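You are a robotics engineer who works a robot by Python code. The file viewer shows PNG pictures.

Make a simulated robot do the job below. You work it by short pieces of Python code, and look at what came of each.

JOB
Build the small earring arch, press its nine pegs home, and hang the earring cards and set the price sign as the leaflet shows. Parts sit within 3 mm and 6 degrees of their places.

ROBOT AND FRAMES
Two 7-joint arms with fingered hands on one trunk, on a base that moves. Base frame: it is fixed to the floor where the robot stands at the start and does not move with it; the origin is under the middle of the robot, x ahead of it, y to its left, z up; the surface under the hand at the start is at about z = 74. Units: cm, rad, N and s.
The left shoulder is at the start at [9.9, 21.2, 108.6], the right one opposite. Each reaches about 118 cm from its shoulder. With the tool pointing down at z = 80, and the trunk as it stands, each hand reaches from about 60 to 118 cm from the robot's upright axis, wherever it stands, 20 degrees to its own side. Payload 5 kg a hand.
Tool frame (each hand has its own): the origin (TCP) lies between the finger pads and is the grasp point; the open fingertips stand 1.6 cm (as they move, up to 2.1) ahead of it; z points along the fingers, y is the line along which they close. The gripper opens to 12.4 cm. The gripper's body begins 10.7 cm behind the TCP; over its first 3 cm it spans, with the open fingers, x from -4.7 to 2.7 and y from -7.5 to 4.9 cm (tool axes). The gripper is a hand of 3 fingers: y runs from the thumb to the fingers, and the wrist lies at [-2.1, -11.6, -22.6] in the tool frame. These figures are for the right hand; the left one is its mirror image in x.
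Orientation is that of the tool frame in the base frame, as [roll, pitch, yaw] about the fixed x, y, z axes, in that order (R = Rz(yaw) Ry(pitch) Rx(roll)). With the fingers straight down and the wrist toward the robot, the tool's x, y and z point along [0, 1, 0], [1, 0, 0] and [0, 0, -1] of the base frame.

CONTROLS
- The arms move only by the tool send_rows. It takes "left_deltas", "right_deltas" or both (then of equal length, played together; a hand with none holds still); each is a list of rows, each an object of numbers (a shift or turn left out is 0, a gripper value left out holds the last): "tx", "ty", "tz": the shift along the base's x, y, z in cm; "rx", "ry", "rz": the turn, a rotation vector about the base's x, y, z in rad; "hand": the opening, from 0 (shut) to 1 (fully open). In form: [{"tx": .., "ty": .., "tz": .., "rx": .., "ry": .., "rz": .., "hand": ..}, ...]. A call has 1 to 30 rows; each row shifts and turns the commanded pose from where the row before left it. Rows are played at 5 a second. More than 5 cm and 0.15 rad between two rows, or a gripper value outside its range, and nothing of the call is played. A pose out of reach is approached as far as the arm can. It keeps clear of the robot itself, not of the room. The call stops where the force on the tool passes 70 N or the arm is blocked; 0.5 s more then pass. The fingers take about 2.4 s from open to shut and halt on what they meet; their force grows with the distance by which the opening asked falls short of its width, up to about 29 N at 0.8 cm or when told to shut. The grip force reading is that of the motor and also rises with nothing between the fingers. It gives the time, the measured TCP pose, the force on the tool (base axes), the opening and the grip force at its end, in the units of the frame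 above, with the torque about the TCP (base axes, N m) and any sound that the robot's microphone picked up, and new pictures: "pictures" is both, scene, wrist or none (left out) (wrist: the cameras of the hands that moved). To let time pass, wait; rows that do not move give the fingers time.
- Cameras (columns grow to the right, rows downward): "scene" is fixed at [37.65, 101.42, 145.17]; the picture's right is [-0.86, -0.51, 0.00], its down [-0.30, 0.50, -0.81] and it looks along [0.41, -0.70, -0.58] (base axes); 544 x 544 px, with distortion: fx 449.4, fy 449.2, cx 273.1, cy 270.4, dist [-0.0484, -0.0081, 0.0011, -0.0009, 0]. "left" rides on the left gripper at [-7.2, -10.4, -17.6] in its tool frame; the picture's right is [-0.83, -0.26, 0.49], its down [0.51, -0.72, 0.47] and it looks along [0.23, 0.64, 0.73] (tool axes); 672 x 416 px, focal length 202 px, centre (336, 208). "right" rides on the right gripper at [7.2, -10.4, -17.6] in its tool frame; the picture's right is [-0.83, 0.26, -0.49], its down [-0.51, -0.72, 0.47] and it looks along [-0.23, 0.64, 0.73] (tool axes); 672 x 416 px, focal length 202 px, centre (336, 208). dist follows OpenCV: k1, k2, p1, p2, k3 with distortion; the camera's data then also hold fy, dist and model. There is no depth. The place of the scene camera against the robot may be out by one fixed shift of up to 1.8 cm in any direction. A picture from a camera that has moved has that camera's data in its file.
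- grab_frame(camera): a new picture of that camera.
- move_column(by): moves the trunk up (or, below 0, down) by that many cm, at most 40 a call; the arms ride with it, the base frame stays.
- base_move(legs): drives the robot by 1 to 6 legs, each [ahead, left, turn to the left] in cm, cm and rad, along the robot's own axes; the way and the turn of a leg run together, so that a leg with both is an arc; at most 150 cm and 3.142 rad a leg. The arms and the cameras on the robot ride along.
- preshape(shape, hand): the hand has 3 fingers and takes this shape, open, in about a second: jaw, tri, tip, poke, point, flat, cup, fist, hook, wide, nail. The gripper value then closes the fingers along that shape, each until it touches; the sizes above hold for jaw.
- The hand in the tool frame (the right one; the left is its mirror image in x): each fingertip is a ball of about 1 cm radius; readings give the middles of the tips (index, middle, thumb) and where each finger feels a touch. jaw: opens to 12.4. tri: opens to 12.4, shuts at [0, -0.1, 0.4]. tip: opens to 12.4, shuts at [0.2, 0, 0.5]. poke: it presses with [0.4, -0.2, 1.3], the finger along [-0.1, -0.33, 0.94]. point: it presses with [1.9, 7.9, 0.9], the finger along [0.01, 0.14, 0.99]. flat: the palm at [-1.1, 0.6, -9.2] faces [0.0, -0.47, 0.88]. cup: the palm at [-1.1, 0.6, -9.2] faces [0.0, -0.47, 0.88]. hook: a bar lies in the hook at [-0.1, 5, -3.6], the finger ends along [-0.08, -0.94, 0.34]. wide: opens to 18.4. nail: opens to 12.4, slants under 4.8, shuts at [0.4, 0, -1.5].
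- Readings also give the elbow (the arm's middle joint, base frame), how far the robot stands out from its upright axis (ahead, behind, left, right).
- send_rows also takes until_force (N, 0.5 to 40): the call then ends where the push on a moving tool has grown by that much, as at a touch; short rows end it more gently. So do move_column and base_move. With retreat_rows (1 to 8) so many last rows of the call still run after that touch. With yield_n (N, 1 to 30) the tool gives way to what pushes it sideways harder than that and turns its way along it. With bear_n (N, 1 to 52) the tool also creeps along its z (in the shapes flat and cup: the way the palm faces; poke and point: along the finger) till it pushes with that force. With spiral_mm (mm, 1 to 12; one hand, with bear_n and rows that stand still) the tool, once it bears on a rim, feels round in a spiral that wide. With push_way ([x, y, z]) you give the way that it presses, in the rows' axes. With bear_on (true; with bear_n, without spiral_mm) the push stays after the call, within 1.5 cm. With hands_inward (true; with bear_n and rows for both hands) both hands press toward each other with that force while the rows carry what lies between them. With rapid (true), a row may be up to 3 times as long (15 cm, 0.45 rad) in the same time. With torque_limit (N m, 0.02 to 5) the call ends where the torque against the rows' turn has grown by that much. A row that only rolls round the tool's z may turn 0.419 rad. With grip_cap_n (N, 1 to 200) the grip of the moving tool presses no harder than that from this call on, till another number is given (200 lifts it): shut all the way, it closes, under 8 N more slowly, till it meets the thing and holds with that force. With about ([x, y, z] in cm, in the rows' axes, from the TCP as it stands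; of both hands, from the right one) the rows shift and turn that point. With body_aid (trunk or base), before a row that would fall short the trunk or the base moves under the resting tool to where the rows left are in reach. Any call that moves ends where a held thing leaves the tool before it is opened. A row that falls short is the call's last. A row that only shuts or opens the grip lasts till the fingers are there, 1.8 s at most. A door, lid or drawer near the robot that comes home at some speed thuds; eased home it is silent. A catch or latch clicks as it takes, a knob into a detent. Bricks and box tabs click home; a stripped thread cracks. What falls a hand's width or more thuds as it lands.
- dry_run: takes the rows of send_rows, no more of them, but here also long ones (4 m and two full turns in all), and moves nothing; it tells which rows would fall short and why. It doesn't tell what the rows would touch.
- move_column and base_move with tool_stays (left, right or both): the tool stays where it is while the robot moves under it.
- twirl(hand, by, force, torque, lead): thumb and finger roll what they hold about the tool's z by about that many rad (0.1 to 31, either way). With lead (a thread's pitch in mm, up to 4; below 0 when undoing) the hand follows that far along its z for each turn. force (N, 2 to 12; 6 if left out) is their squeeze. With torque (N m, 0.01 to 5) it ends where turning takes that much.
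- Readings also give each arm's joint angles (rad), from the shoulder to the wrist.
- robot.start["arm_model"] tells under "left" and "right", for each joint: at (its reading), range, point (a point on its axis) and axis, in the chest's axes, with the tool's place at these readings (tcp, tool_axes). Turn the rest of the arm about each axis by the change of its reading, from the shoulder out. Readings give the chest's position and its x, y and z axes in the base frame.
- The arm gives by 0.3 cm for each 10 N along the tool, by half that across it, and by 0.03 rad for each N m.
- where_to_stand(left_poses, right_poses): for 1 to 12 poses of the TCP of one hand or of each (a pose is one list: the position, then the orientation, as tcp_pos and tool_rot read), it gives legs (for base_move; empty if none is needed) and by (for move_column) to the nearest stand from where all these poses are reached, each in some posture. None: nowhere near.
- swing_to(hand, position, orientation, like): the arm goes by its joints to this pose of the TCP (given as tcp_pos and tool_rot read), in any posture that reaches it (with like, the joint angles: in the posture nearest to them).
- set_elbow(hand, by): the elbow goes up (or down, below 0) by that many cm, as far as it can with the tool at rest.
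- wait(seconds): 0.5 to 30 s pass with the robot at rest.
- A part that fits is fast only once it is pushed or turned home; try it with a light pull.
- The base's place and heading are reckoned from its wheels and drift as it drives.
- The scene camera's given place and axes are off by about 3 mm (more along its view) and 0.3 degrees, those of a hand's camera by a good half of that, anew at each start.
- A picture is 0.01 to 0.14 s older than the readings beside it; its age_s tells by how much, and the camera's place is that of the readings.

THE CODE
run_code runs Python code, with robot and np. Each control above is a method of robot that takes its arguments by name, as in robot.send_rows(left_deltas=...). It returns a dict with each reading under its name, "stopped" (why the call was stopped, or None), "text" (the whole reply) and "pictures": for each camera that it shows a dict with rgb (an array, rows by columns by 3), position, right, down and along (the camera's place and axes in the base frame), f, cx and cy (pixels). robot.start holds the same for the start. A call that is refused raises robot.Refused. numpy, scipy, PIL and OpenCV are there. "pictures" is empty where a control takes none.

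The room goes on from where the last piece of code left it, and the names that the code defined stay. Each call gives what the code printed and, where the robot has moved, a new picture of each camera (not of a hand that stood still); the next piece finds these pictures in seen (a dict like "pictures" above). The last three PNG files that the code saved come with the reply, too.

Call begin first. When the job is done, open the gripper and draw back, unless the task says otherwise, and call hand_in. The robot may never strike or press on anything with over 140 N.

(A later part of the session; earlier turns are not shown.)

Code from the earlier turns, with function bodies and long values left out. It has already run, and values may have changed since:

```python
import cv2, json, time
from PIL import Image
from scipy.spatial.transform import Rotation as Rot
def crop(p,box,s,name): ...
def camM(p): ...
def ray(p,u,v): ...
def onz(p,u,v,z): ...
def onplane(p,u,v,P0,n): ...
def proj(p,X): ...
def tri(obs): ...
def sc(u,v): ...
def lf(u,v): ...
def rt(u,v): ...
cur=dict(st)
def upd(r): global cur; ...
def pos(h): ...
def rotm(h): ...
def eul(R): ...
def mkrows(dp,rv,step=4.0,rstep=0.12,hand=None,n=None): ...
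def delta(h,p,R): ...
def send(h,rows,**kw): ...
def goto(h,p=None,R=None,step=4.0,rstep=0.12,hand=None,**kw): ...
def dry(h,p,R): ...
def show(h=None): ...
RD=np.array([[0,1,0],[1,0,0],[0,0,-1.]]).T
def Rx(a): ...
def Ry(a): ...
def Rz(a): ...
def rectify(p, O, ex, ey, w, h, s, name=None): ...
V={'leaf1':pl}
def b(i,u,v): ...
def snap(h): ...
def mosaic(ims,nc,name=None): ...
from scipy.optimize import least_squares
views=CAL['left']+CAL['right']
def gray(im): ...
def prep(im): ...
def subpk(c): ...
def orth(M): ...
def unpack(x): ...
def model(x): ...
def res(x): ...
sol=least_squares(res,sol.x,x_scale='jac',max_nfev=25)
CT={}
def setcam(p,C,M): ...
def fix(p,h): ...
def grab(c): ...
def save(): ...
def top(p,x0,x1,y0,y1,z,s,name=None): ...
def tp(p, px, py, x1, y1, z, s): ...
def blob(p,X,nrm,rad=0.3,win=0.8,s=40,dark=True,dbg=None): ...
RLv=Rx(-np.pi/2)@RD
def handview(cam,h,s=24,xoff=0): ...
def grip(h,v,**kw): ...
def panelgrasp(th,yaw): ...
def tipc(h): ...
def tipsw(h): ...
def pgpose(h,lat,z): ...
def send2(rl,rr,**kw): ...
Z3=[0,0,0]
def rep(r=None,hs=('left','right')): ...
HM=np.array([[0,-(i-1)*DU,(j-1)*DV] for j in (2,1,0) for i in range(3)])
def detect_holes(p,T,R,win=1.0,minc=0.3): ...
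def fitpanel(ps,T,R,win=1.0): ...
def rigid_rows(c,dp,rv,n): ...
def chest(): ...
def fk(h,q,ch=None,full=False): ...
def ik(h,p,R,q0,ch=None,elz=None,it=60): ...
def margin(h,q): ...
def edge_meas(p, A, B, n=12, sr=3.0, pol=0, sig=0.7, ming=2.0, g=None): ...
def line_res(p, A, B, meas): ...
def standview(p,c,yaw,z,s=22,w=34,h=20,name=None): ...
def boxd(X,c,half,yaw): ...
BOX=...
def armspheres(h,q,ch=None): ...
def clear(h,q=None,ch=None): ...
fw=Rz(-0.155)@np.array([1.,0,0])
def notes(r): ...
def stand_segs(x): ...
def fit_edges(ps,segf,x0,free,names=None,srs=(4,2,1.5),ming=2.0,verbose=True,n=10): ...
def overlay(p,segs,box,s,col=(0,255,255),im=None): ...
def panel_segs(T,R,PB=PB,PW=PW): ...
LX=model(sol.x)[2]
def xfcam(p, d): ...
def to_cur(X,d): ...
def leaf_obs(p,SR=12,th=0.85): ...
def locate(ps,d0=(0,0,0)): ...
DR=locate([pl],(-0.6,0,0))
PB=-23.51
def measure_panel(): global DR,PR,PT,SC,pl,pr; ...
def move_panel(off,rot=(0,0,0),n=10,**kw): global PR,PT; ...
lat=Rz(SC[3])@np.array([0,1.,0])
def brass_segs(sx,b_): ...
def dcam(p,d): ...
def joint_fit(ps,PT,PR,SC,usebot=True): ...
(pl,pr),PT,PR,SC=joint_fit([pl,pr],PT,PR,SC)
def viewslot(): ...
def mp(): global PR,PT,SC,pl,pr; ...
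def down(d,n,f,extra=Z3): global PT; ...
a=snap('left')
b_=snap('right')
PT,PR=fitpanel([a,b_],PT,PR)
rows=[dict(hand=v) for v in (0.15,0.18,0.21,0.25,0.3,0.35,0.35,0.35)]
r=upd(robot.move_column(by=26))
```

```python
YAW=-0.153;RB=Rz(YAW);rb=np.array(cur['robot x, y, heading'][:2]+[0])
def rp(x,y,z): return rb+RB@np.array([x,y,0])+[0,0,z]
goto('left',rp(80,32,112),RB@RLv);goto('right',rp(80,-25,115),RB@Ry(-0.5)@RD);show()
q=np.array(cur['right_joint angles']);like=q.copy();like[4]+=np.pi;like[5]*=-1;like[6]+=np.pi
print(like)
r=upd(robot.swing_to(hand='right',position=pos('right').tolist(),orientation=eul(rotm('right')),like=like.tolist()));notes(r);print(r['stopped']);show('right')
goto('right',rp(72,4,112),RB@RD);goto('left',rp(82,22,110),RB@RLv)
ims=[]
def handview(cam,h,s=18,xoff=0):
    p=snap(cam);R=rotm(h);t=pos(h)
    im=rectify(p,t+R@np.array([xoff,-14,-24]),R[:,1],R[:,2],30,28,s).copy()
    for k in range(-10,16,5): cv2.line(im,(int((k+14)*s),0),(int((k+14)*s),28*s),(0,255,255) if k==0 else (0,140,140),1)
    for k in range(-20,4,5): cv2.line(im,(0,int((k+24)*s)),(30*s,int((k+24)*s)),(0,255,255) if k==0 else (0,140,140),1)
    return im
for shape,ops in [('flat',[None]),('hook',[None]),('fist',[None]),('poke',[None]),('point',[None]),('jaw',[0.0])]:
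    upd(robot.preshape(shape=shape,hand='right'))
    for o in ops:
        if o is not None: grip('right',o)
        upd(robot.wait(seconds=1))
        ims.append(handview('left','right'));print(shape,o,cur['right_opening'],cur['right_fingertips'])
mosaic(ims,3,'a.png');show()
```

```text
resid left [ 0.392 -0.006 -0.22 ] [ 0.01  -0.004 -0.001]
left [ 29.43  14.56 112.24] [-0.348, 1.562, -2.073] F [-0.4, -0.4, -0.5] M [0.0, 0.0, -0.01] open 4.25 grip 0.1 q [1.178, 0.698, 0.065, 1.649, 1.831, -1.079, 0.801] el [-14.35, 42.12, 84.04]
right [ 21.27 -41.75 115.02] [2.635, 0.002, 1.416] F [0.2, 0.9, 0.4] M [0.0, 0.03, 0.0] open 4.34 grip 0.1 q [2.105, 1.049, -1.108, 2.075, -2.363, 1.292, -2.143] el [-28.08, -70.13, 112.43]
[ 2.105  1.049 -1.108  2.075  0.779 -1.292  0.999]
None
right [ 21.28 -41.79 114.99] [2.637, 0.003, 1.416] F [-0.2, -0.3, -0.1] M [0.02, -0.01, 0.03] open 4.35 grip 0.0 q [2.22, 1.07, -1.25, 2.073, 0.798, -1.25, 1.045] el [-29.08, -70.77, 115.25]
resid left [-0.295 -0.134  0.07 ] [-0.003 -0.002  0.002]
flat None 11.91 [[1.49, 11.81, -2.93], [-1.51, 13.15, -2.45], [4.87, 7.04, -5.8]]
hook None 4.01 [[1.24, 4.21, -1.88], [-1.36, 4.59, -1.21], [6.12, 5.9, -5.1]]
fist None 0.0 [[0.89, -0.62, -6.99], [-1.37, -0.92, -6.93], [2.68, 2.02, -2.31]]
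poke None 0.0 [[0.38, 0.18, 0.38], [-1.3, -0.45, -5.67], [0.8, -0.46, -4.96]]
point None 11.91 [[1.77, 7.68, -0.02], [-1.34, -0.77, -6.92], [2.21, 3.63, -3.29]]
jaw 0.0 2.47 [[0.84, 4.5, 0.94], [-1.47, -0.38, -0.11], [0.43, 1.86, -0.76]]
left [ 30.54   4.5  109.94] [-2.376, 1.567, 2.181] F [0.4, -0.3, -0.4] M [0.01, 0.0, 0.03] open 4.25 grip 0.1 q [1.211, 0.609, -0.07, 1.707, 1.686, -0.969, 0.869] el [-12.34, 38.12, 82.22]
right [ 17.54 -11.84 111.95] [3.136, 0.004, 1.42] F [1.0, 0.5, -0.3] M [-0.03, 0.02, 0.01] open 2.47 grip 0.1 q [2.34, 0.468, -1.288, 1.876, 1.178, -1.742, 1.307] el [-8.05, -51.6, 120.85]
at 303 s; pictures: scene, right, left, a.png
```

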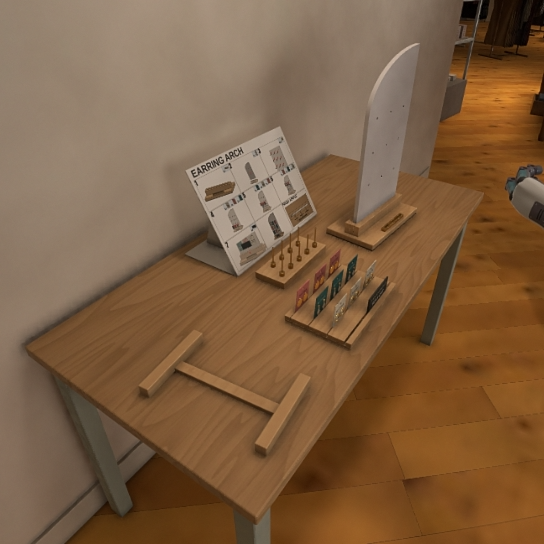

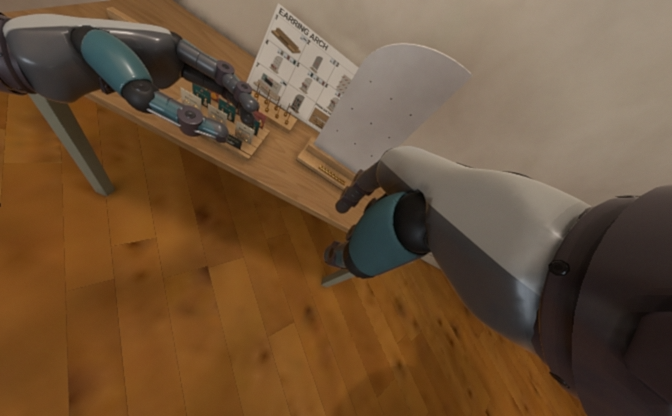

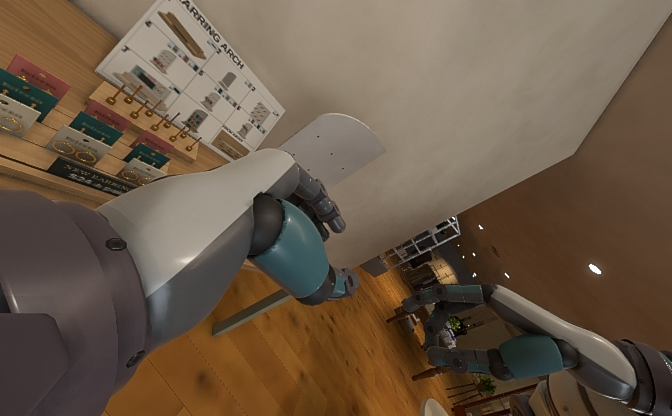

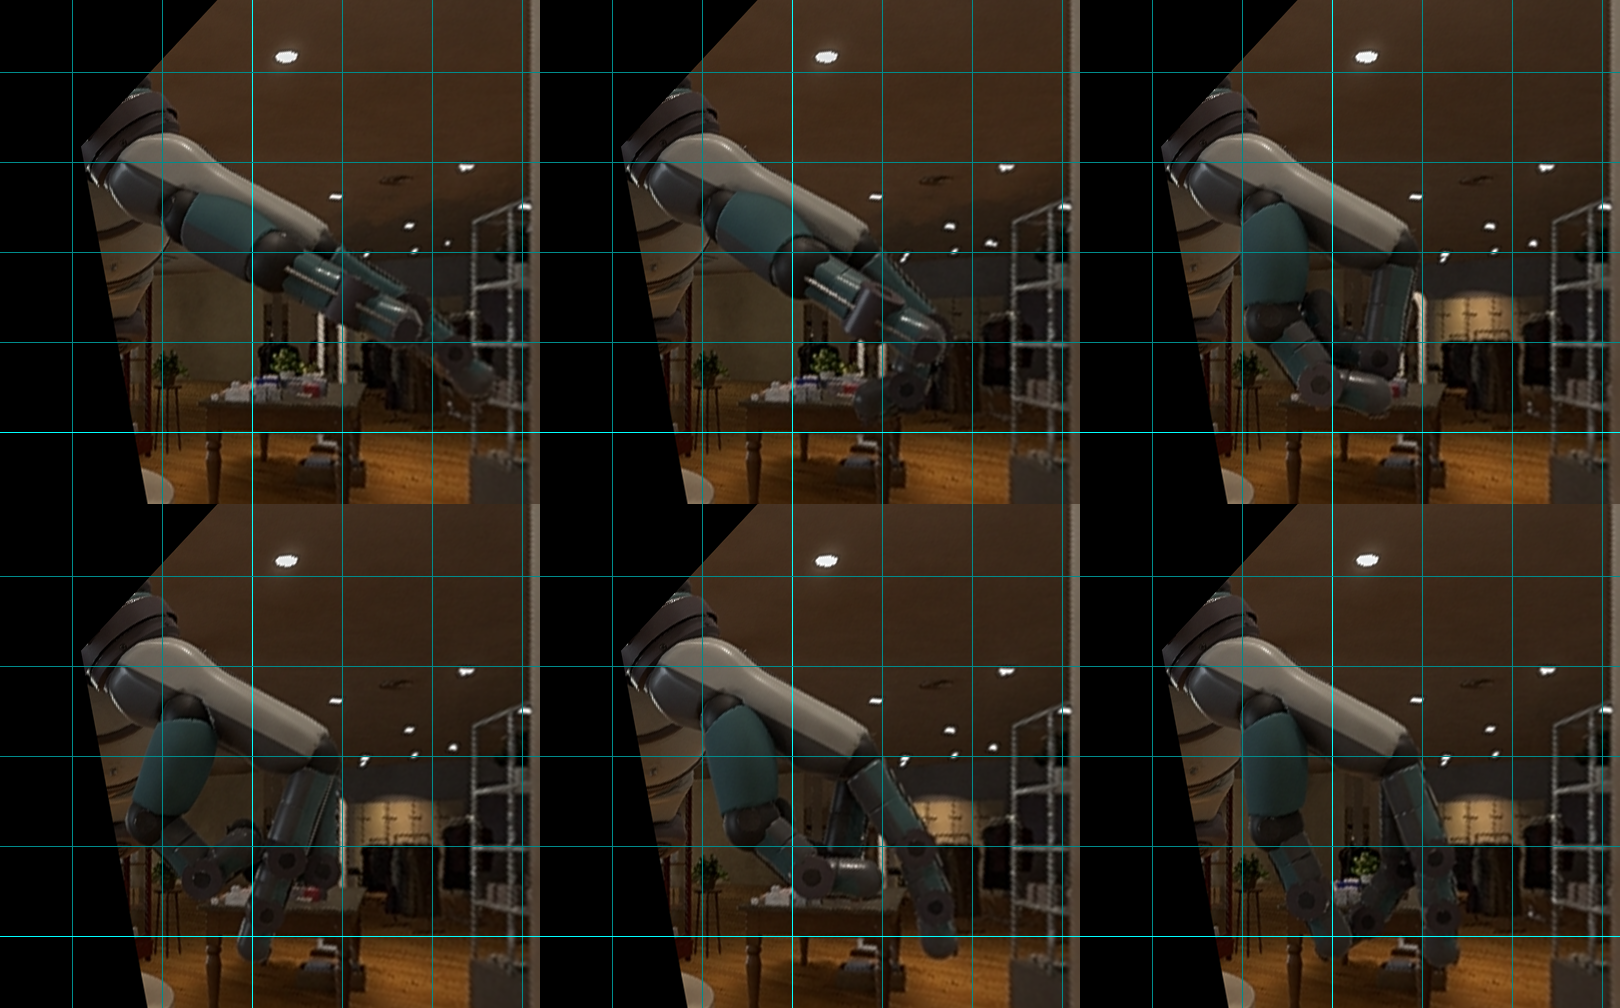

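```python
upd(robot.preshape(shape='flat',hand='right'))
PYAW=-0.158;PR=Rz(PYAW);PT=np.array([72.1,-23.9,99.7])
def setboxes(d=DR):
    global BOX
    B0={'table':([83,-3,37],[32.5,73,37],-0.078),'cards':([65.5,19,78],[9.5,13,4.6],-0.06),'pegs':([85,10.5,78],[5,11.5,4.3],-0.06),'leaflet':([102,1.5,87],[9.5,21.5,14],-0.078),'wall':([130,0,100],[12,300,100],-0.078),
        'panel':([73.8,-22.73,101],[0.9,12.5,24.5],-0.151),'stand':([73.8,-22.73,76],[8,15,3.5],-0.151)}
    BOX={k:(to_cur(c,d),h_,y-d[2]) for k,(c,h_,y) in B0.items()}
setboxes()
def supR(beta=0.17,gam=0.0):
    n_=np.array([0,-0.47,0.88]);n_/=np.linalg.norm(n_);f=np.array([0,n_[2],-n_[1]])
    A=np.array([f,n_,np.cross(f,n_)]).T
    F=np.array([-np.sin(beta),np.cos(beta),0]);N=np.array([-np.cos(beta),-np.sin(beta),0]);B=np.array([F,N,np.cross(F,N)]).T
    return Rz(PYAW)@Rx(-gam)@B@A.T
STIP=np.array([-1.5,13.15,-2.45])
def suppose(k,gap,beta=0.17,gam=0.0,dy=0):
    R=supR(beta,gam);return PT+Rz(PYAW)@(HM[k]+[1.2+1.0+gap,dy,0])-R@STIP,R
def insR(roll=np.pi/2):
    return Rz(PYAW)@Rx(roll)@Ry(-np.pi/2)@RD
print(insR())
def chest_at(x,y,yaw,z=None):
    cp,cR=chest();r0=cur['robot x, y, heading'];Q=Rz(yaw-r0[2])
    c=Q@(cp-[r0[0],r0[1],0])+[x,y,0]
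    if z: c[2]=z
    return c,Q@cR
def best(h,p,R,ch,q0,elzs=(85,92,100,108,116)):
    out=[]
    for ez in elzs:
        q,e,pts=ik(h,p,R,q0,ch,elz=ez,it=40)
        if e<2e-3: out.append((ez,round(margin(h,q).min(),2),clear(h,q,ch)[:2]))
    return out
for dist,latoff in [(70,6),(76,6),(70,14)]:
    c=PT+PR@np.array([-dist,latoff,0]);ch=chest_at(c[0],c[1],PYAW);print('---',dist,latoff,c)
    for k in (0,2,6,8):
        print('R',k,best('right',*suppose(k,0),ch,[2.0,0.9,-1.2,1.2,1.5,-1.3,1.5]))
        print('L',k,best('left',PT+PR@(HM[k]+[-6,0,0]),insR(),ch,[1.7,0.8,-0.8,2.1,0.4,-1,2.4]))
    for pp in ([82,1,78.6],[87,17,78.6]):
        print('P',best('left',pp,RD,ch,[1.6,0.8,-0.6,2,0.6,-1.7,0.9]))
```

```text
[[ 0.    -0.157  0.988]
 [ 0.    -0.988 -0.157]
 [ 1.     0.    -0.   ]]
--- 70 6 [ 3.916 -6.961 99.7  ]
R 0 [(85, np.float64(0.11), ('panel', 2.0)), (92, np.float64(0.3), ('panel', 2.0)), (100, np.float64(0.05), ('panel', 2.0)), (108, np.float64(-0.18), ('panel', 2.0)), (116, np.float64(-0.41), ('panel', 2.0))]
L 0 [(85, np.float64(-0.05), ('cards', 1.3)), (92, np.float64(-0.05), ('cards', 6.0)), (100, np.float64(-0.05), ('cards', 13.4)), (108, np.float64(-0.05), ('panel', 14.1)), (116, np.float64(-0.05), ('panel', 14.1))]
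R 2 [(92, np.float64(0.06), ('panel', 9.2)), (100, np.float64(0.03), ('panel', 9.2)), (108, np.float64(-0.18), ('panel', 9.2)), (116, np.float64(-0.39), ('panel', 9.2))]
L 2 [(85, np.float64(0.11), ('cards', -5.1)), (92, np.float64(0.11), ('cards', 1.9)), (100, np.float64(0.11), ('cards', 9.9)), (108, np.float64(0.11), ('panel', 14.0)), (116, np.float64(0.11), ('panel', 14.0))]
R 6 [(85, np.float64(0.23), ('panel', 2.0)), (92, np.float64(0.19), ('panel', 2.0)), (100, np.float64(-0.08), ('panel', 2.0)), (108, np.float64(-0.35), ('panel', 2.0)), (116, np.float64(-0.66), ('panel', 2.0))]
L 6 [(85, np.float64(0.08), ('cards', 4.5)), (92, np.float64(0.08), ('cards', 4.9)), (100, np.float64(0.08), ('cards', 5.6)), (108, np.float64(0.08), ('cards', 5.6)), (116, np.float64(0.08), ('cards', 5.6))]
R 8 [(85, np.float64(-0.05), ('table', 5.9)), (92, np.float64(0.08), ('table', 8.8)), (100, np.float64(-0.04), ('panel', 9.2)), (108, np.float64(-0.3), ('panel', 9.2)), (116, np.float64(-0.61), ('panel', 9.2))]
L 8 [(85, np.float64(0.23), ('cards', -3.8)), (92, np.float64(0.23), ('cards', 1.9)), (100, np.float64(0.22), ('cards', 6.3)), (108, np.float64(0.23), ('table', 6.5)), (116, np.float64(0.22), ('table', 6.5))]
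P [(85, np.float64(0.39), ('cards', 1.3)), (92, np.float64(0.49), ('panel', 3.2)), (100, np.float64(0.52), ('panel', 3.2)), (108, np.float64(0.52), ('panel', 3.2)), (116, np.float64(0.52), ('panel', 3.2))]
P [(85, np.float64(0.54), ('cards', 2.9)), (92, np.float64(0.64), ('leaflet', 3.0)), (100, np.float64(0.64), ('leaflet', 3.0)), (108, np.float64(0.64), ('leaflet', 3.0)), (116, np.float64(0.47), ('leaflet', 3.0))]
--- 76 6 [-2.009 -6.017 99.7  ]
R 0 [(92, np.float64(0.14), ('panel', 2.0)), (100, np.float64(0.12), ('panel', 2.0)), (108, np.float64(-0.17), ('panel', 2.0)), (116, np.float64(-0.45), ('panel', 2.0))]
L 0 [(85, np.float64(0.09), ('cards', 6.0)), (92, np.float64(0.09), ('cards', 9.0)), (100, np.float64(0.09), ('panel', 14.1)), (108, np.float64(0.09), ('panel', 14.1)), (116, np.float64(0.09), ('panel', 14.1))]
R 2 [(92, np.float64(-0.17), ('panel', 9.2)), (100, np.float64(0.03), ('panel', 9.2)), (108, np.float64(-0.16), ('panel', 9.2)), (116, np.float64(-0.44), ('panel', 9.2))]
L 2 [(85, np.float64(0.23), ('cards', -1.1)), (92, np.float64(0.23), ('cards', 2.3)), (100, np.float64(0.23), ('cards', 9.9)), (108, np.float64(0.23), ('panel', 14.0)), (116, np.float64(0.23), ('panel', 14.0))]
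R 6 [(85, np.float64(0.04), ('panel', 2.0)), (92, np.float64(0.21), ('panel', 2.0)), (100, np.float64(-0.08), ('panel', 2.0)), (108, np.float64(-0.44), ('panel', 2.0)), (116, np.float64(-0.88), ('panel', 2.0))]
L 6 [(85, np.float64(0.21), ('cards', 5.4)), (92, np.float64(0.21), ('cards', 5.6)), (100, np.float64(0.21), ('cards', 5.6)), (108, np.float64(0.21), ('cards', 5.6)), (116, np.float64(0.21), ('cards', 5.6))]
R 8 [(85, np.float64(-0.42), ('table', 5.2)), (92, np.float64(-0.07), ('table', 8.8)), (100, np.float64(-0.03), ('panel', 9.2)), (108, np.float64(-0.43), ('panel', 9.2)), (116, np.float64(-1.18), ('panel', 9.2))]
L 8 [(85, np.float64(0.34), ('cards', 1.5)), (92, np.float64(0.34), ('cards', 2.9)), (100, np.float64(0.34), ('table', 6.5)), (108, np.float64(0.34), ('table', 6.5)), (116, np.float64(0.34), ('table', 6.5))]
P [(85, np.float64(0.44), ('cards', 2.2)), (92, np.float64(0.54), ('panel', 3.2)), (100, np.float64(0.67), ('panel', 3.2)), (108, np.float64(0.69), ('panel', 3.2)), (116, np.float64(0.56), ('panel', 3.2))]
P [(85, np.float64(0.56), ('cards', 2.9)), (92, np.float64(0.69), ('leaflet', 3.0)), (100, np.float64(0.81), ('leaflet', 3.0)), (108, np.float64(0.81), ('leaflet', 3.0)), (116, np.float64(0.5), ('leaflet', 3.0))]
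--- 70 14 [ 5.175  0.94  99.7  ]
R 0 [(85, np.float64(-0.04), ('panel', 1.2)), (92, np.float64(0.19), ('panel', 2.0)), (100, np.float64(0.04), ('panel', 2.0)), (108, np.float64(-0.18), ('panel', 2.0)), (116, np.float64(-0.39), ('panel', 2.0))]
L 0 [(85, np.float64(0.02), ('cards', -3.2)), (92, np.float64(0.02), ('cards', 4.2)), (100, np.float64(0.02), ('cards', 12.3)), (108, np.float64(0.02), ('panel', 14.1)), (116, np.float64(0.02), ('panel', 14.1))]
R 2 [(92, np.float64(-0.11), ('panel', 9.2)), (100, np.float64(0.01), ('panel', 9.2)), (108, np.float64(-0.17), ('panel', 9.2)), (116, np.float64(-0.38), ('panel', 9.2))]
L 2 [(85, np.float64(0.24), ('cards', -5.1)), (92, np.float64(0.24), ('cards', 1.9)), (100, np.float64(0.24), ('cards', 9.9)), (108, np.float64(0.24), ('panel', 14.0)), (116, np.float64(0.24), ('panel', 14.0))]
R 6 [(85, np.float64(0.1), ('panel', 2.0)), (92, np.float64(0.2), ('panel', 2.0)), (100, np.float64(-0.06), ('panel', 2.0)), (108, np.float64(-0.32), ('panel', 2.0)), (116, np.float64(-0.62), ('panel', 2.0))]
L 6 [(85, np.float64(0.14), ('cards', 2.0)), (92, np.float64(0.14), ('cards', 3.1)), (100, np.float64(0.14), ('cards', 5.2)), (108, np.float64(0.14), ('cards', 5.6)), (116, np.float64(0.14), ('cards', 5.6))]
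R 8 [(85, np.float64(-0.25), ('table', 5.8)), (92, np.float64(-0.08), ('table', 8.8)), (100, np.float64(-0.01), ('panel', 9.2)), (108, np.float64(-0.29), ('panel', 9.2)), (116, np.float64(-0.65), ('panel', 9.2))]
L 8 [(85, np.float64(0.34), ('cards', -5.1)), (92, np.float64(0.34), ('cards', 1.9)), (100, np.float64(0.34), ('cards', 6.3)), (108, np.float64(0.34), ('table', 6.5)), (116, np.float64(0.34), ('table', 6.5))]
P [(85, np.float64(0.32), ('cards', -0.1)), (92, np.float64(0.42), ('panel', 3.2)), (100, np.float64(0.54), ('panel', 3.2)), (108, np.float64(0.54), ('panel', 3.2)), (116, np.float64(0.54), ('panel', 3.2))]
P [(85, np.float64(0.48), ('leaflet', 3.0)), (92, np.float64(0.59), ('leaflet', 3.0)), (100, np.float64(0.6), ('leaflet', 3.0)), (108, np.float64(0.6), ('leaflet', 3.0)), (116, np.float64(0.51), ('leaflet', 3.0))]
at 306 s; pictures: scene, right
```

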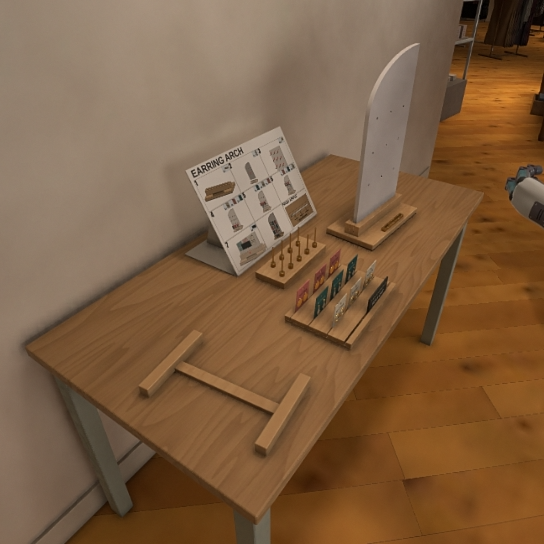

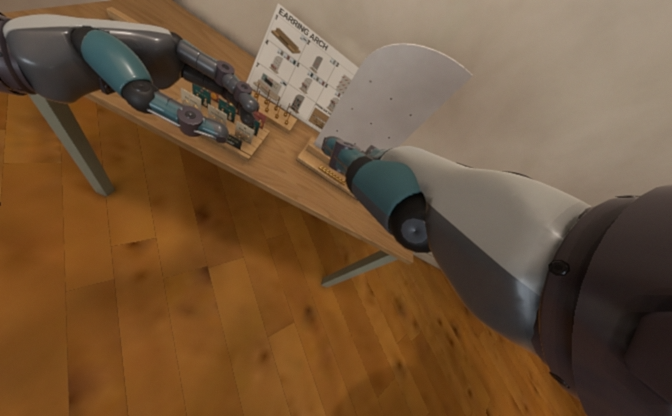

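```python
def best(h,p,R,ch,q0,elzs=(92,100,108,116)):
    out=[]
    for ez in elzs:
        q,e,pts=ik(h,p,R,q0,ch,elz=ez,it=40)
        if e<2e-3: m=margin(h,q);c=clear(h,q,ch);out.append('%d: m%.2f j%d %s %.1f'%(ez,m.min(),m.argmin()+1,c[0],c[1]))
    return out
for dist,latoff,hd in [(73,4,0.1),(73,-2,0.15)]:
    c=PT+PR@np.array([-dist,latoff,0]);ch=chest_at(c[0],c[1],hd);print('---',dist,latoff,c)
    for k in (0,2,6,8):
        for gam in (0.3,0.55): print('R',k,gam,best('right',*suppose(k,0,gam=gam),ch,[2.0,0.9,-1.2,1.2,1.5,-1.3,1.0]))
        print('L',k,best('left',PT+PR@(HM[k]+[-8,0,0]),insR(),ch,[1.7,0.8,-0.8,2.1,0.4,-1,2.4]))
    for pp in ([82,1,78.6],[87,17,78.6]):
        print('P',best('left',pp,RD,ch,[1.6,0.8,-0.6,2,0.6,-1.7,0.9]))
```

```text
--- 73 4 [ 0.639 -8.464 99.7  ]
R 0 0.3 ['92: m0.14 j6 panel 2.0', '100: m0.32 j5 panel 2.0', '108: m0.10 j5 panel 2.0', '116: m-0.10 j5 panel 2.0']
R 0 0.55 ['92: m-0.19 j6 panel -0.3', '100: m0.14 j6 panel 2.0', '108: m0.29 j6 panel 2.0', '116: m0.12 j5 panel 2.0']
L 0 ['92: m0.10 j4 cards 11.2', '100: m0.10 j4 panel 16.1', '108: m0.10 j4 panel 16.1', '116: m0.10 j4 panel 16.1']
R 2 0.3 ['92: m-0.12 j6 panel 8.5', '100: m0.07 j6 panel 8.5', '108: m0.08 j5 panel 8.5', '116: m-0.10 j5 panel 8.5']
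R 2 0.55 ['100: m-0.09 j6 panel 6.9', '108: m0.06 j6 panel 6.9', '116: m0.11 j5 panel 6.9']
L 2 ['92: m0.24 j4 cards 3.5', '100: m0.24 j4 cards 10.3', '108: m0.24 j4 panel 16.0', '116: m0.24 j4 panel 16.0']
R 6 0.3 ['92: m0.33 j6 panel 2.0', '100: m0.23 j5 panel 2.0', '108: m0.00 j5 panel 2.0', '116: m-0.25 j5 panel 2.0']
R 6 0.55 ['92: m0.21 j6 panel 2.0', '100: m0.38 j6 panel 2.0', '108: m0.25 j5 panel 2.0', '116: m0.02 j5 panel 2.0']
L 6 ['92: m0.22 j4 cards 6.1', '100: m0.22 j4 cards 6.1', '108: m0.22 j4 cards 6.1', '116: m0.22 j4 cards 6.1']
R 8 0.3 ['92: m0.06 j6 panel 8.5', '100: m0.19 j6 panel 8.5', '108: m0.04 j5 panel 8.5', '116: m-0.19 j5 panel 8.5']
R 8 0.55 ['92: m-0.03 j6 panel 6.9', '100: m0.14 j6 panel 6.9', '108: m0.26 j6 panel 6.9', '116: m0.06 j5 panel 6.9']
L 8 ['92: m0.35 j4 cards 4.5', '100: m0.35 j4 table 6.5', '108: m0.35 j4 table 6.5', '116: m0.35 j4 table 6.5']
P ['92: m0.57 j6 panel 3.2', '100: m0.70 j6 panel 3.2', '108: m0.77 j4 panel 3.2', '116: m0.60 j3 panel 3.2']
P ['92: m0.71 j6 leaflet 3.0', '100: m0.85 j6 leaflet 3.0', '108: m0.90 j4 leaflet 3.0', '116: m0.56 j3 leaflet 3.0']
--- 73 -2 [ -0.305 -14.389  99.7  ]
R 0 0.3 ['92: m0.23 j6 panel 2.0', '100: m0.33 j5 panel 2.0', '108: m0.12 j5 panel 2.0', '116: m-0.10 j5 panel 2.0']
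R 0 0.55 ['92: m-0.09 j6 panel 1.5', '100: m0.21 j6 panel 2.0', '108: m0.34 j5 panel 2.0', '116: m0.13 j5 panel 2.0']
L 0 ['92: m0.12 j4 cards 15.8', '100: m0.12 j4 panel 16.1', '108: m0.12 j4 panel 16.1', '116: m0.12 j4 panel 16.1']
R 2 0.3 ['92: m0.01 j6 panel 8.5', '100: m0.18 j6 panel 8.5', '108: m0.08 j5 panel 8.5', '116: m-0.11 j5 panel 8.5']
R 2 0.55 ['92: m-0.31 j6 panel 6.9', '100: m0.01 j6 panel 6.9', '108: m0.16 j6 panel 6.9', '116: m0.10 j5 panel 6.9']
L 2 ['92: m0.20 j4 cards 6.0', '100: m0.20 j4 cards 11.6', '108: m0.20 j4 panel 16.0', '116: m0.20 j4 panel 16.0']
R 6 0.3 ['92: m0.42 j6 panel 2.0', '100: m0.23 j5 panel 2.0', '108: m-0.01 j5 panel 2.0', '116: m-0.26 j5 panel 2.0']
R 6 0.55 ['92: m0.29 j6 panel 2.0', '100: m0.46 j6 panel 2.0', '108: m0.25 j5 panel 2.0', '116: m0.02 j5 panel 2.0']
L 6 ['92: m0.23 j4 cards 6.1', '100: m0.23 j4 cards 6.1', '108: m0.23 j4 cards 6.1', '116: m0.23 j4 cards 6.1']
R 8 0.3 ['92: m0.18 j6 panel 8.5', '100: m0.24 j5 panel 8.5', '108: m0.03 j5 panel 8.5', '116: m-0.20 j5 panel 8.5']
R 8 0.55 ['92: m0.08 j6 panel 6.9', '100: m0.24 j6 panel 6.9', '108: m0.26 j5 panel 6.9', '116: m0.05 j5 panel 6.9']
L 8 ['92: m0.31 j4 table 6.5', '100: m0.31 j4 table 6.5', '108: m0.31 j4 table 6.5', '116: m0.31 j4 table 6.5']
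P ['92: m0.62 j6 panel 3.2', '100: m0.75 j6 panel 3.2', '108: m0.81 j4 panel 3.2', '116: m0.60 j3 panel 3.2']
P ['92: m0.75 j6 leaflet 3.0', '100: m0.91 j6 leaflet 3.0', '108: m0.91 j1 leaflet 3.0', '116: m0.55 j3 leaflet 3.0']
at 306 s; pictures: none, as the robot has not moved
```

```python
goto('left',rp(66,26,106),RB@RD);goto('right',rp(58,-44,110),RB@Ry(-0.3)@RD)
upd(robot.preshape(shape='tip',hand='left'));show()
d=np.array([-0.3,-14.4,0])-rb;dl=Rz(-0.15)@d
r=upd(robot.base_move(legs=[[0,0,0.303],[float(dl[0])-14,float(dl[1]),0]]));notes(r);print(r['stopped'],cur['robot x, y, heading'],clear('left'),clear('right'))
d=np.array([-0.3,-14.4,0])-np.array(cur['robot x, y, heading'][:2]+[0]);dl=Rz(-cur['robot x, y, heading'][2])@d
r=upd(robot.base_move(legs=[[float(dl[0]),float(dl[1]),0]]));notes(r);print(r['stopped'],cur['robot x, y, heading'],clear('left'),clear('right'))
show();pl=snap('left');DR=locate([pl],DR);print(DR)
```

```text
left [ 15.01  10.6  105.87] [-3.14, -0.002, 1.418] F [0.4, 0.3, 0.0] M [0.0, 0.0, -0.03] open 11.71 grip 0.2 q [1.749, 0.981, -0.654, 2.196, 1.114, -1.813, 0.899] el [-9.45, 48.79, 103.78]
right [ -3.63 -57.26 110.06] [2.845, -0.007, 1.419] F [-0.2, 0.3, -0.4] M [0.0, -0.01, 0.03] open 0.02 grip 0.0 q [2.199, 1.724, -1.175, 2.325, 1.302, -1.115, 0.693] el [-59.88, -73.48, 113.88]
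None [-13.7, -17.03, 0.142] ('cards', 32.9, 15) ('panel', 26.2, 15)
None [-0.54, -13.8, 0.136] ('panel', 29.3, 13) ('panel', 14.9, 15)
left [ 61.27  20.49 105.92] [-3.141, -0.001, 1.71] F [-0.6, -0.7, 0.3] M [0.0, -0.03, 0.0] open 11.72 grip 0.1 q [1.749, 0.979, -0.654, 2.196, 1.114, -1.813, 0.899] el [27.27, 50.43, 103.79]
right [ 63.15 -49.89 110.11] [2.844, -0.008, 1.711] F [-1.2, 0.0, 0.6] M [0.03, -0.01, -0.03] open 0.02 grip 0.0 q [2.199, 1.724, -1.175, 2.325, 1.302, -1.115, 0.693] el [14.06, -81.64, 113.56]
leaf n [88] med 0.04
[0.937 2.3   0.019]
at 321 s; pictures: scene, right, left
```

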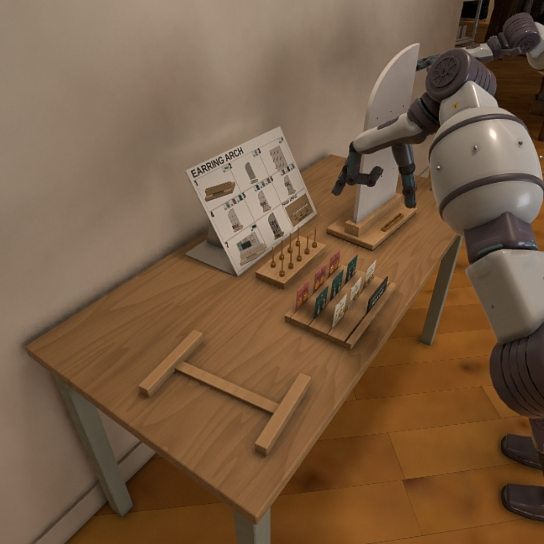

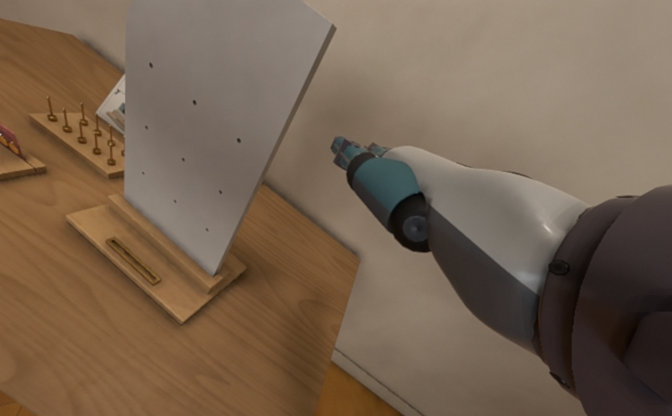

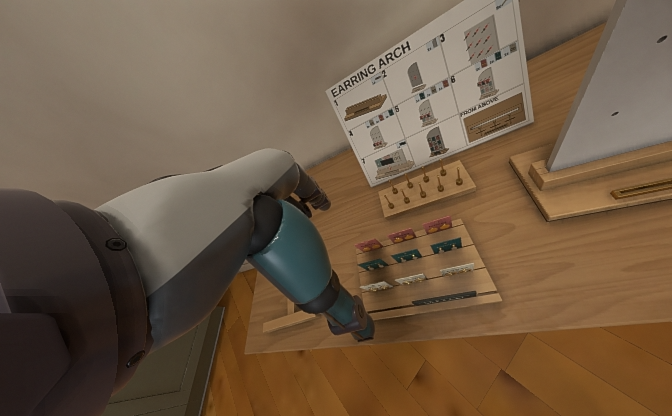

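```python
def c4(key,u,v): return (V[key],340+(u+.5)/4-.5,130+(v+.5)/4-.5)
for a,b_ in [((268,573),(488,146)),((430,557),(639,90)),((627,538),(813,18)),((325,433),(524,69))]:
    print(tri([c4('peg1',*a),c4('card1',*b_)]))
tops=[(268,573),(430,557),(627,538),(874,513),(1190,484),(325,433),(481,407),(667,374),(897,332)]
PG0=np.array([onz(*c4('peg1',*a),82.0) for a in tops]);print(PG0)
C_,M_,_=model(sol.x)
BAV=[]
for i,p in enumerate(views):
    q=setcam(p,C_[i],M_[i]);q['cx']=335.5;q['cy']=207.5;q['fixed']=True;BAV.append(q)
def sideview(p,X,axis,w=3,up=7,dn=1.5,s=40):
    axis=np.array(axis,float);v=X-p['position'];e=np.cross(v,axis);e/=np.linalg.norm(e)
    return rectify(p,X+axis*up-e*w/2,e,-axis,w,up+dn,s)
ims=[]
for i in (0,2,3,4,6,13,15,16,17,24,26):
    X_=PG0[2].copy();X_[2]=76;im=sideview(BAV[i],X_,[0,0,1],w=4).copy()
    for k in range(0,8): cv2.line(im,(0,k*40),(12,k*40),(0,255,255),1)
    cv2.line(im,(80,0),(80,15),(0,255,255),1);ims.append(im)
mosaic(ims,11,'a.png');
```

```text
(array([83.531, 19.053, 82.061]), array([0.056, 0.056]))
(array([83.281, 14.844, 81.965]), array([0.008, 0.008]))
(array([82.918, 10.693, 82.15 ]), array([0.013, 0.013]))
(array([87.648, 16.671, 81.998]), array([0.004, 0.004]))
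[[83.53  19.015 82.   ]
 [83.26  14.834 82.   ]
 [82.979 10.665 82.   ]
 [82.722  6.46  82.   ]
 [82.41   2.291 82.   ]
 [87.644 16.667 82.   ]
 [87.317 12.476 82.   ]
 [87.05   8.304 82.   ]
 [86.811  4.074 82.   ]]
at 321 s; pictures: a.png
```

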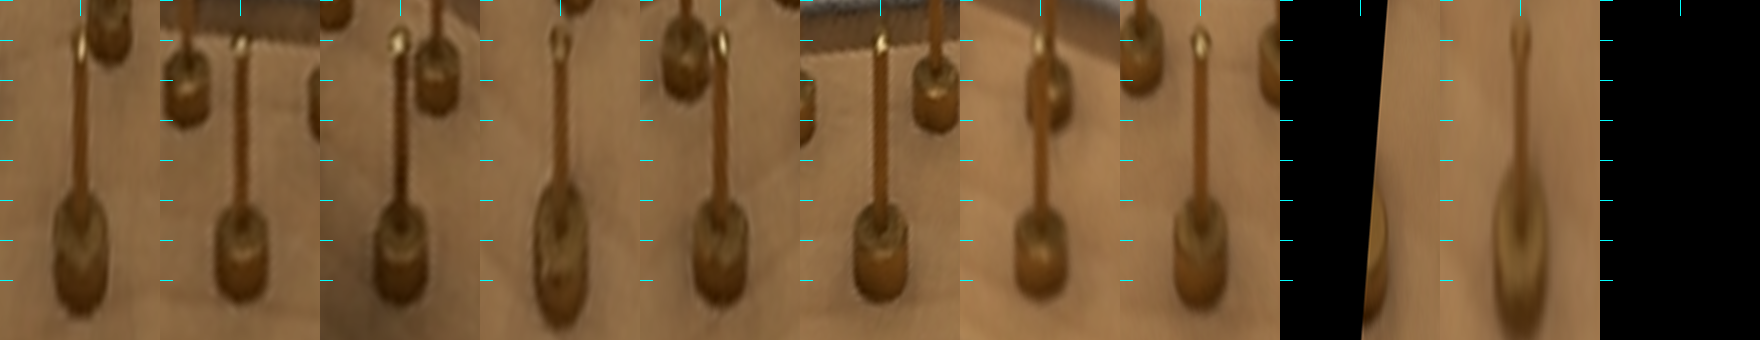

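```python
setboxes(DR)
def predict(h,p,R,n=8):
    q=np.array(cur[h+'_joint angles']);dp,rv=delta(h,p,R);worst=('',99,0);mm=9
    for f in np.linspace(0,1,n+1)[1:]:
        q,e,_=ik(h,pos(h)+dp*f,Rot.from_rotvec(rv*f).as_matrix()@rotm(h),q,it=20);c=clear(h,q)
        if c[1]<worst[1]: worst=c
        mm=min(mm,margin(h,q).min())
    return worst,round(mm,2)
def mv(h,p=None,R=None,step=3.0,rstep=0.1,hand=None,minc=1.0,force=None,quiet=False,**kw):
    if p is None: p=pos(h)
    if R is None: R=rotm(h)
    w,mm=predict(h,p,R)
    if w[1]<minc: raise RuntimeError('clearance %s'%(w,))
    dp,rv=delta(h,p,R);rows=mkrows(dp,rv,step,rstep,hand)
    if force: kw['until_force']=force
    for i in range(0,len(rows),10):
        r=upd(robot.send_rows(**{h+'_deltas':rows[i:i+10]},**kw));notes(r)
        if r['stopped']: raise RuntimeError('stopped: '+r['stopped'])
        c=clear(h)
        if c[1]<minc: raise RuntimeError('near %s'%(c,))
    dp,rv=delta(h,p,R)
    if np.linalg.norm(dp)>0.45 or np.linalg.norm(rv)>0.03: print('resid',h,dp,rv)
    if not quiet: print(h,'at',pos(h),'clr',clear(h),'el',cur[h+'_elbow'],'mj',margin(h,np.array(cur[h+'_joint angles'])).min().round(2))
    return r
PGO=PG0.copy();PGO[:,2]=76.05
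# regular grid fit
A=np.array([[1,i,0] for i in range(5)]+[[1,i+.5,1] for i in range(4)],float);cf=np.linalg.lstsq(A,PGO,rcond=None)[0];print(cf,np.abs(A@cf-PGO).max());PGO=A@cf
def pegR(j): return Rz(-0.085+(0.33 if j<5 else -0.33))@RD
j=0;Xp=to_cur(PGO[j],DR)
mv('left',Xp+[-4,2,20],pegR(j),hand=0.1);DRS=[locate([snap('left')],DR)]
mv('left',Xp+[0,0,9],pegR(j));pl=snap('left');DRS.append(locate([pl],DR));print(DRS,cur['left_fingertips'],cur['left_opening'])
def peg_segs(p,X,ax,parts=((1.4,5.4,0.2),)):
    ax=np.array(ax,float);o=[]
    for a,b_,r_ in parts:
        for sg in (1,-1):
            pp=[]
            for t in (a,b_):
                e=np.cross(X+ax*t-p['position'],ax);e/=np.linalg.norm(e);pp.append(X+ax*t+sg*r_*e)
            o.append(tuple(pp))
    return o
sg=[]
for k in range(9): sg+=peg_segs(pl,to_cur(PGO[k],DRS[-1]),[0,0,1],((1.2,6,0.2),(0,1.2,0.68)))
Image.fromarray(overlay(pl,sg,(290,190,560,330),6)).save('a.png')
```

```text
[[83.535 19.026 76.05 ]
 [-0.277 -4.186 -0.   ]
 [ 4.225 -0.273 -0.   ]] 0.027381881106975925
left at [78.91 18.58 96.  ] clr ('leaflet', 13.5, 15) el [35.99, 42.65, 99.01] mj 0.35
leaf n [77] med 0.24
left at [83.04 16.59 85.12] clr ('leaflet', 7.6, 15) el [36.48, 40.15, 94.41] mj 0.52
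leaf n [45] med 0.09
[array([0.868, 2.636, 0.018]), array([0.998, 2.376, 0.02 ])] [[-0.22, 1.56, 0.4], [1.3, -0.36, -5.58], [-0.01, -1.63, 0.41]] 1.25
at 328 s; pictures: scene, left, a.png
```

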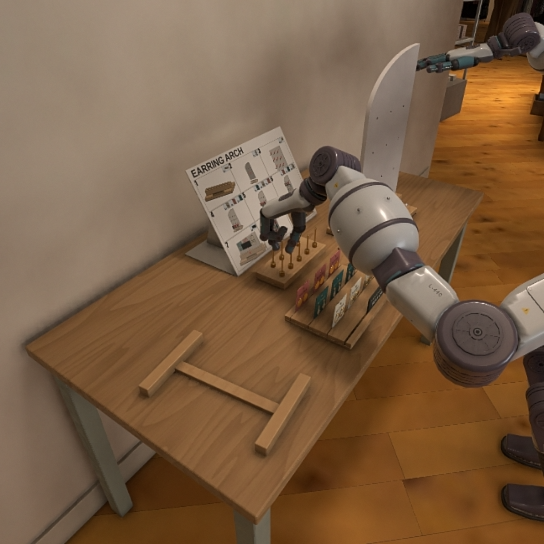

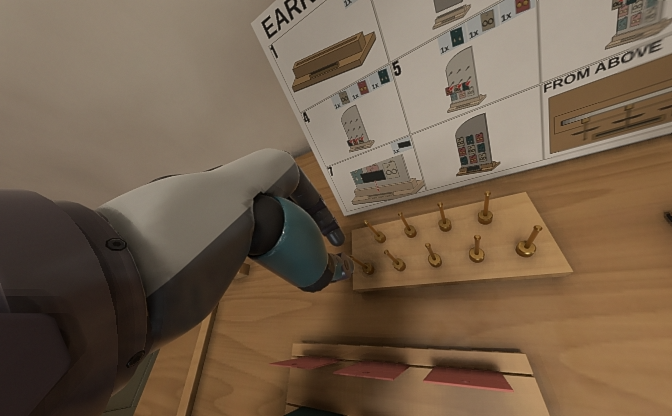

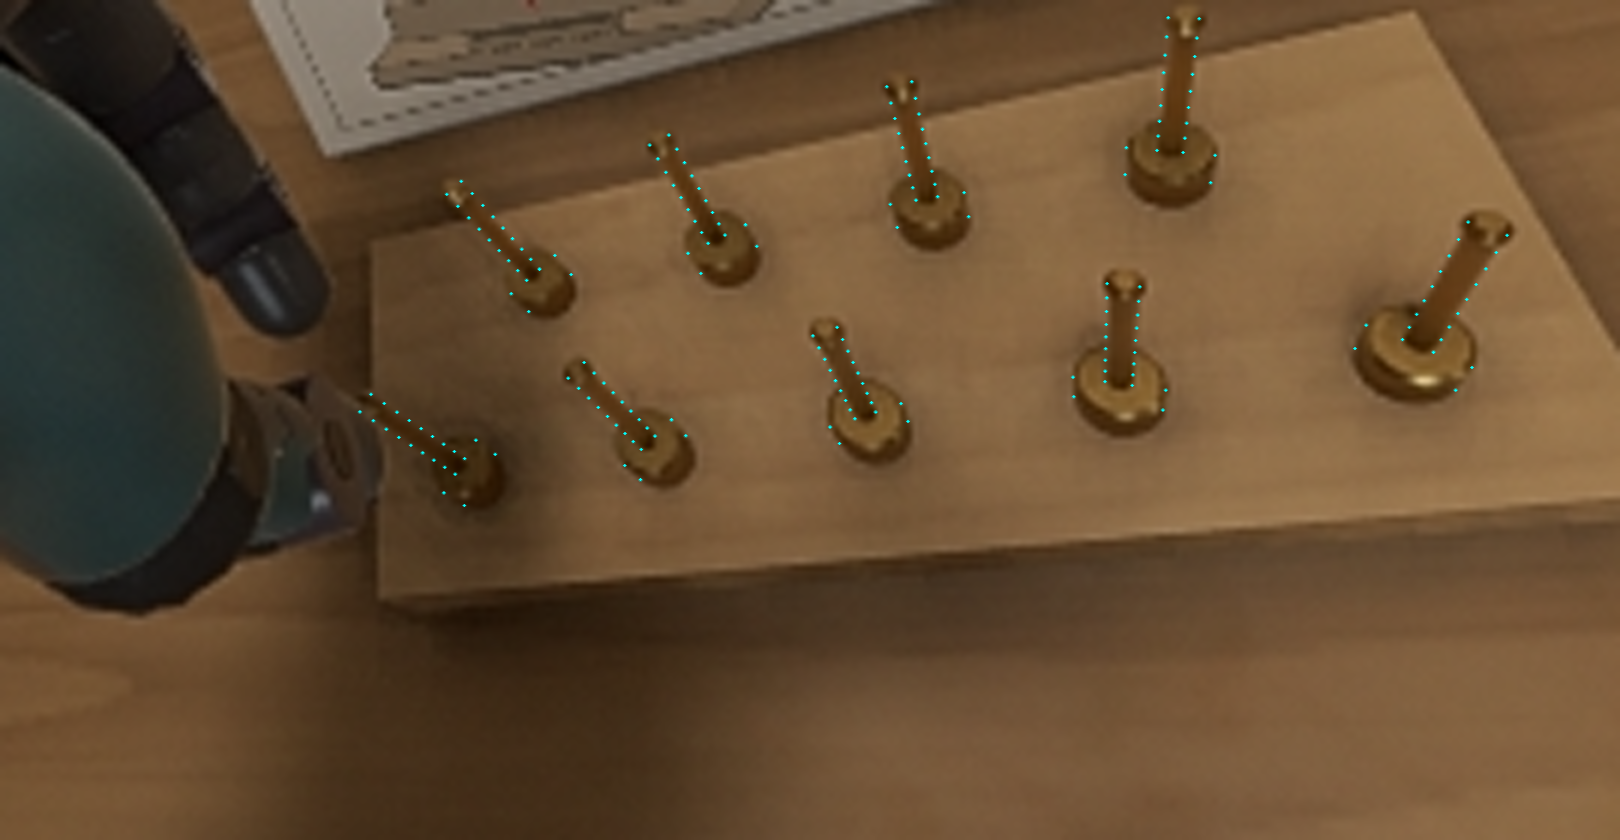

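```python
DR=np.array([0.95,2.38,0.019]);setboxes(DR)
def toolof(p):
    h=p['h'];R=camM(p).T@CT[h][1];return p['position']-R@CT[h][0],R
def leafcam(p,verbose=False):
    q=xfcam(p,DR)
    for it in range(2):
        o=leaf_obs(q,SR=10 if it==0 else 4);q0=xfcam(p,DR)
        if len(o)<12: raise RuntimeError('leaflet not seen')
        f=lambda d:np.concatenate([(proj(dcam(q0,d),LX[o[:,0].astype(int)])-o[:,1:]).ravel()/0.08,d/np.array([.12]*3+[.003]*3)])
        s_=least_squares(f,np.zeros(6),loss='soft_l1',x_scale='jac');q=dcam(q0,s_.x)
    if verbose: print('leaf n',len(o),'med',(np.median(np.abs(s_.fun))*.08).round(2),s_.x[:3],s_.x[3:]*1000)
    return q
def rel(h,dp,rv=Z3,n=None,hand=None,**kw):
    r=send(h,mkrows(dp,rv,step=1.5,rstep=0.05,hand=hand,n=n),**kw);notes(r);return r
q=leafcam(snap('left'),True);t0,R0=toolof(q);print(t0)
for d in ([0.1,0,0],[0,0.1,0],[0,0,0.1],[-0.05,-0.05,0],[0.3,0.3,1],[0,0,0],[-0.35,-0.35,-1.1]):
    rel('left',Rz(-DR[2])@np.array(d,float),n=3);q=leafcam(snap('left'),True);t1,R1=toolof(q)
    print('cmd',d,'got',t1-t0,'rot',Rot.from_matrix(R1@R0.T).as_rotvec()*1000);t0,R0=t1,R1
```

```text
leaf n 39 med 0.07 [ 0.023  0.056 -0.01 ] [-1.005 -0.688 -0.353]
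[83.486 19.316 85.05 ]
leaf n 43 med 0.07 [-0.053  0.047  0.005] [-1.    -0.592 -1.547]
cmd [0.1, 0, 0] got [ 0.145 -0.034  0.021] rot [ 0.137  0.61  -0.179]
leaf n 41 med 0.08 [ 0.017  0.169 -0.204] [-0.301  0.665  1.339]
cmd [0, 0.1, 0] got [-0.071  0.078 -0.   ] rot [0.135 0.306 0.729]
leaf n 42 med 0.06 [-0.059  0.142  0.01 ] [-1.429 -0.403  1.101]
cmd [0, 0, 0.1] got [0.015 0.005 0.089] rot [-0.253 -0.924 -0.606]
leaf n 40 med 0.07 [-0.004  0.075  0.107] [-0.43  -1.387 -0.038]
cmd [-0.05, -0.05, 0] got [-0.095 -0.055 -0.004] rot [0.134 0.308 0.368]
leaf n 42 med 0.05 [-0.056  0.025 -0.055] [ 0.38  -2.457 -0.815]
cmd [0.3, 0.3, 1] got [0.363 0.366 1.003] rot [-0.062  0.492 -0.122]
leaf n 42 med 0.06 [-0.05   0.025 -0.051] [ 0.264 -2.593 -0.806]
cmd [0, 0, 0] got [-0.001 -0.003 -0.006] rot [-0.14  -0.136 -0.048]
leaf n 41 med 0.07 [ 0.045  0.237 -0.029] [-0.392  0.211 -0.17 ]
cmd [-0.35, -0.35, -1.1] got [-0.359 -0.34  -1.122] rot [-0.116 -0.798 -0.198]
at 337 s; pictures: scene
```

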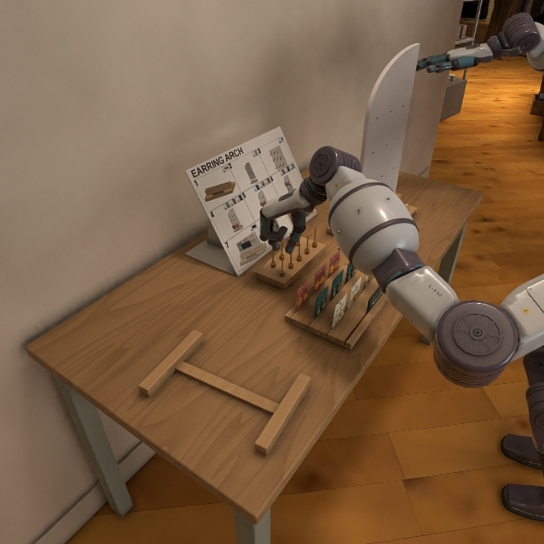

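```python
PINCH=np.array([-0.14,-0.02,0.42])
def servo_leaf(h,target,Rt=None,tol=0.04,maxit=4,pt=PINCH):
    for it in range(maxit):
        q=leafcam(snap(h));t,R=toolof(q);e=np.array(target)-(t+R@pt)
        rv=np.zeros(3) if Rt is None else Rot.from_matrix(Rt@R.T).as_rotvec()
        if np.abs(e).max()<tol and np.abs(rv).max()<0.006: break
        if it==maxit-1: break
        Q=Rz(-DR[2]);rel(h,Q@e,Q@rv if np.abs(rv).max()>0.004 else Z3,n=max(2,int(np.linalg.norm(e)/0.8)+1))
    print('servo err',e,rv*1000,it);return q
def pegRo(j): return Rz(DR[2])@pegR(j)
q=servo_leaf('left',PGO[0]+[0,0,7.5],pegRo(0))
rel('left',[0,0,-4.5],n=12,until_force=2.5)
q=servo_leaf('left',PGO[0]+[0,0,2.9],pegRo(0));rep(None,['left'])
def circ(p,C,r,n=24):
    v=C-p['position'];v/=np.linalg.norm(v);a=np.cross(v,[0.3,0.1,1]);a/=np.linalg.norm(a);b_=np.cross(v,a)
    return [(C+r*(a*np.cos(t)+b_*np.sin(t)),)*2 for t in np.linspace(0,2*np.pi,n,endpoint=False)]
def handover(q,sg,box=(300,210,390,300),s=10,tips=None):
    t,R=toolof(q);im=overlay(q,sg,box,s);c=[]
    for f in (tips if tips is not None else [cur[q['h']+'_fingertips'][i] for i in (0,2)]): c+=circ(q,t+R@np.array(f),1.0)
    return overlay(q,c,box,s,(255,0,0),im)
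Image.fromarray(handover(q,peg_segs(q,PGO[0],[0,0,1],((1.2,6,0.2),(0,1.2,0.68))))).save('a.png')
```

```text
servo err [ 0.007 -0.051  0.036] [ 2.304  1.929 -1.395] 3
servo err [0.084 0.003 0.015] [ 2.775  2.624 -0.453] 3
left [82.99 16.51 79.23] F [-0.1, -0.1, -0.1] M [0.04, -0.02, 0.0] op 1.25 g 0.1 touch  tips [[-0.22, 1.56, 0.4], [1.3, -0.36, -5.58], [-0.01, -1.63, 0.41]]
at 348 s; pictures: scene, left, a.png
```

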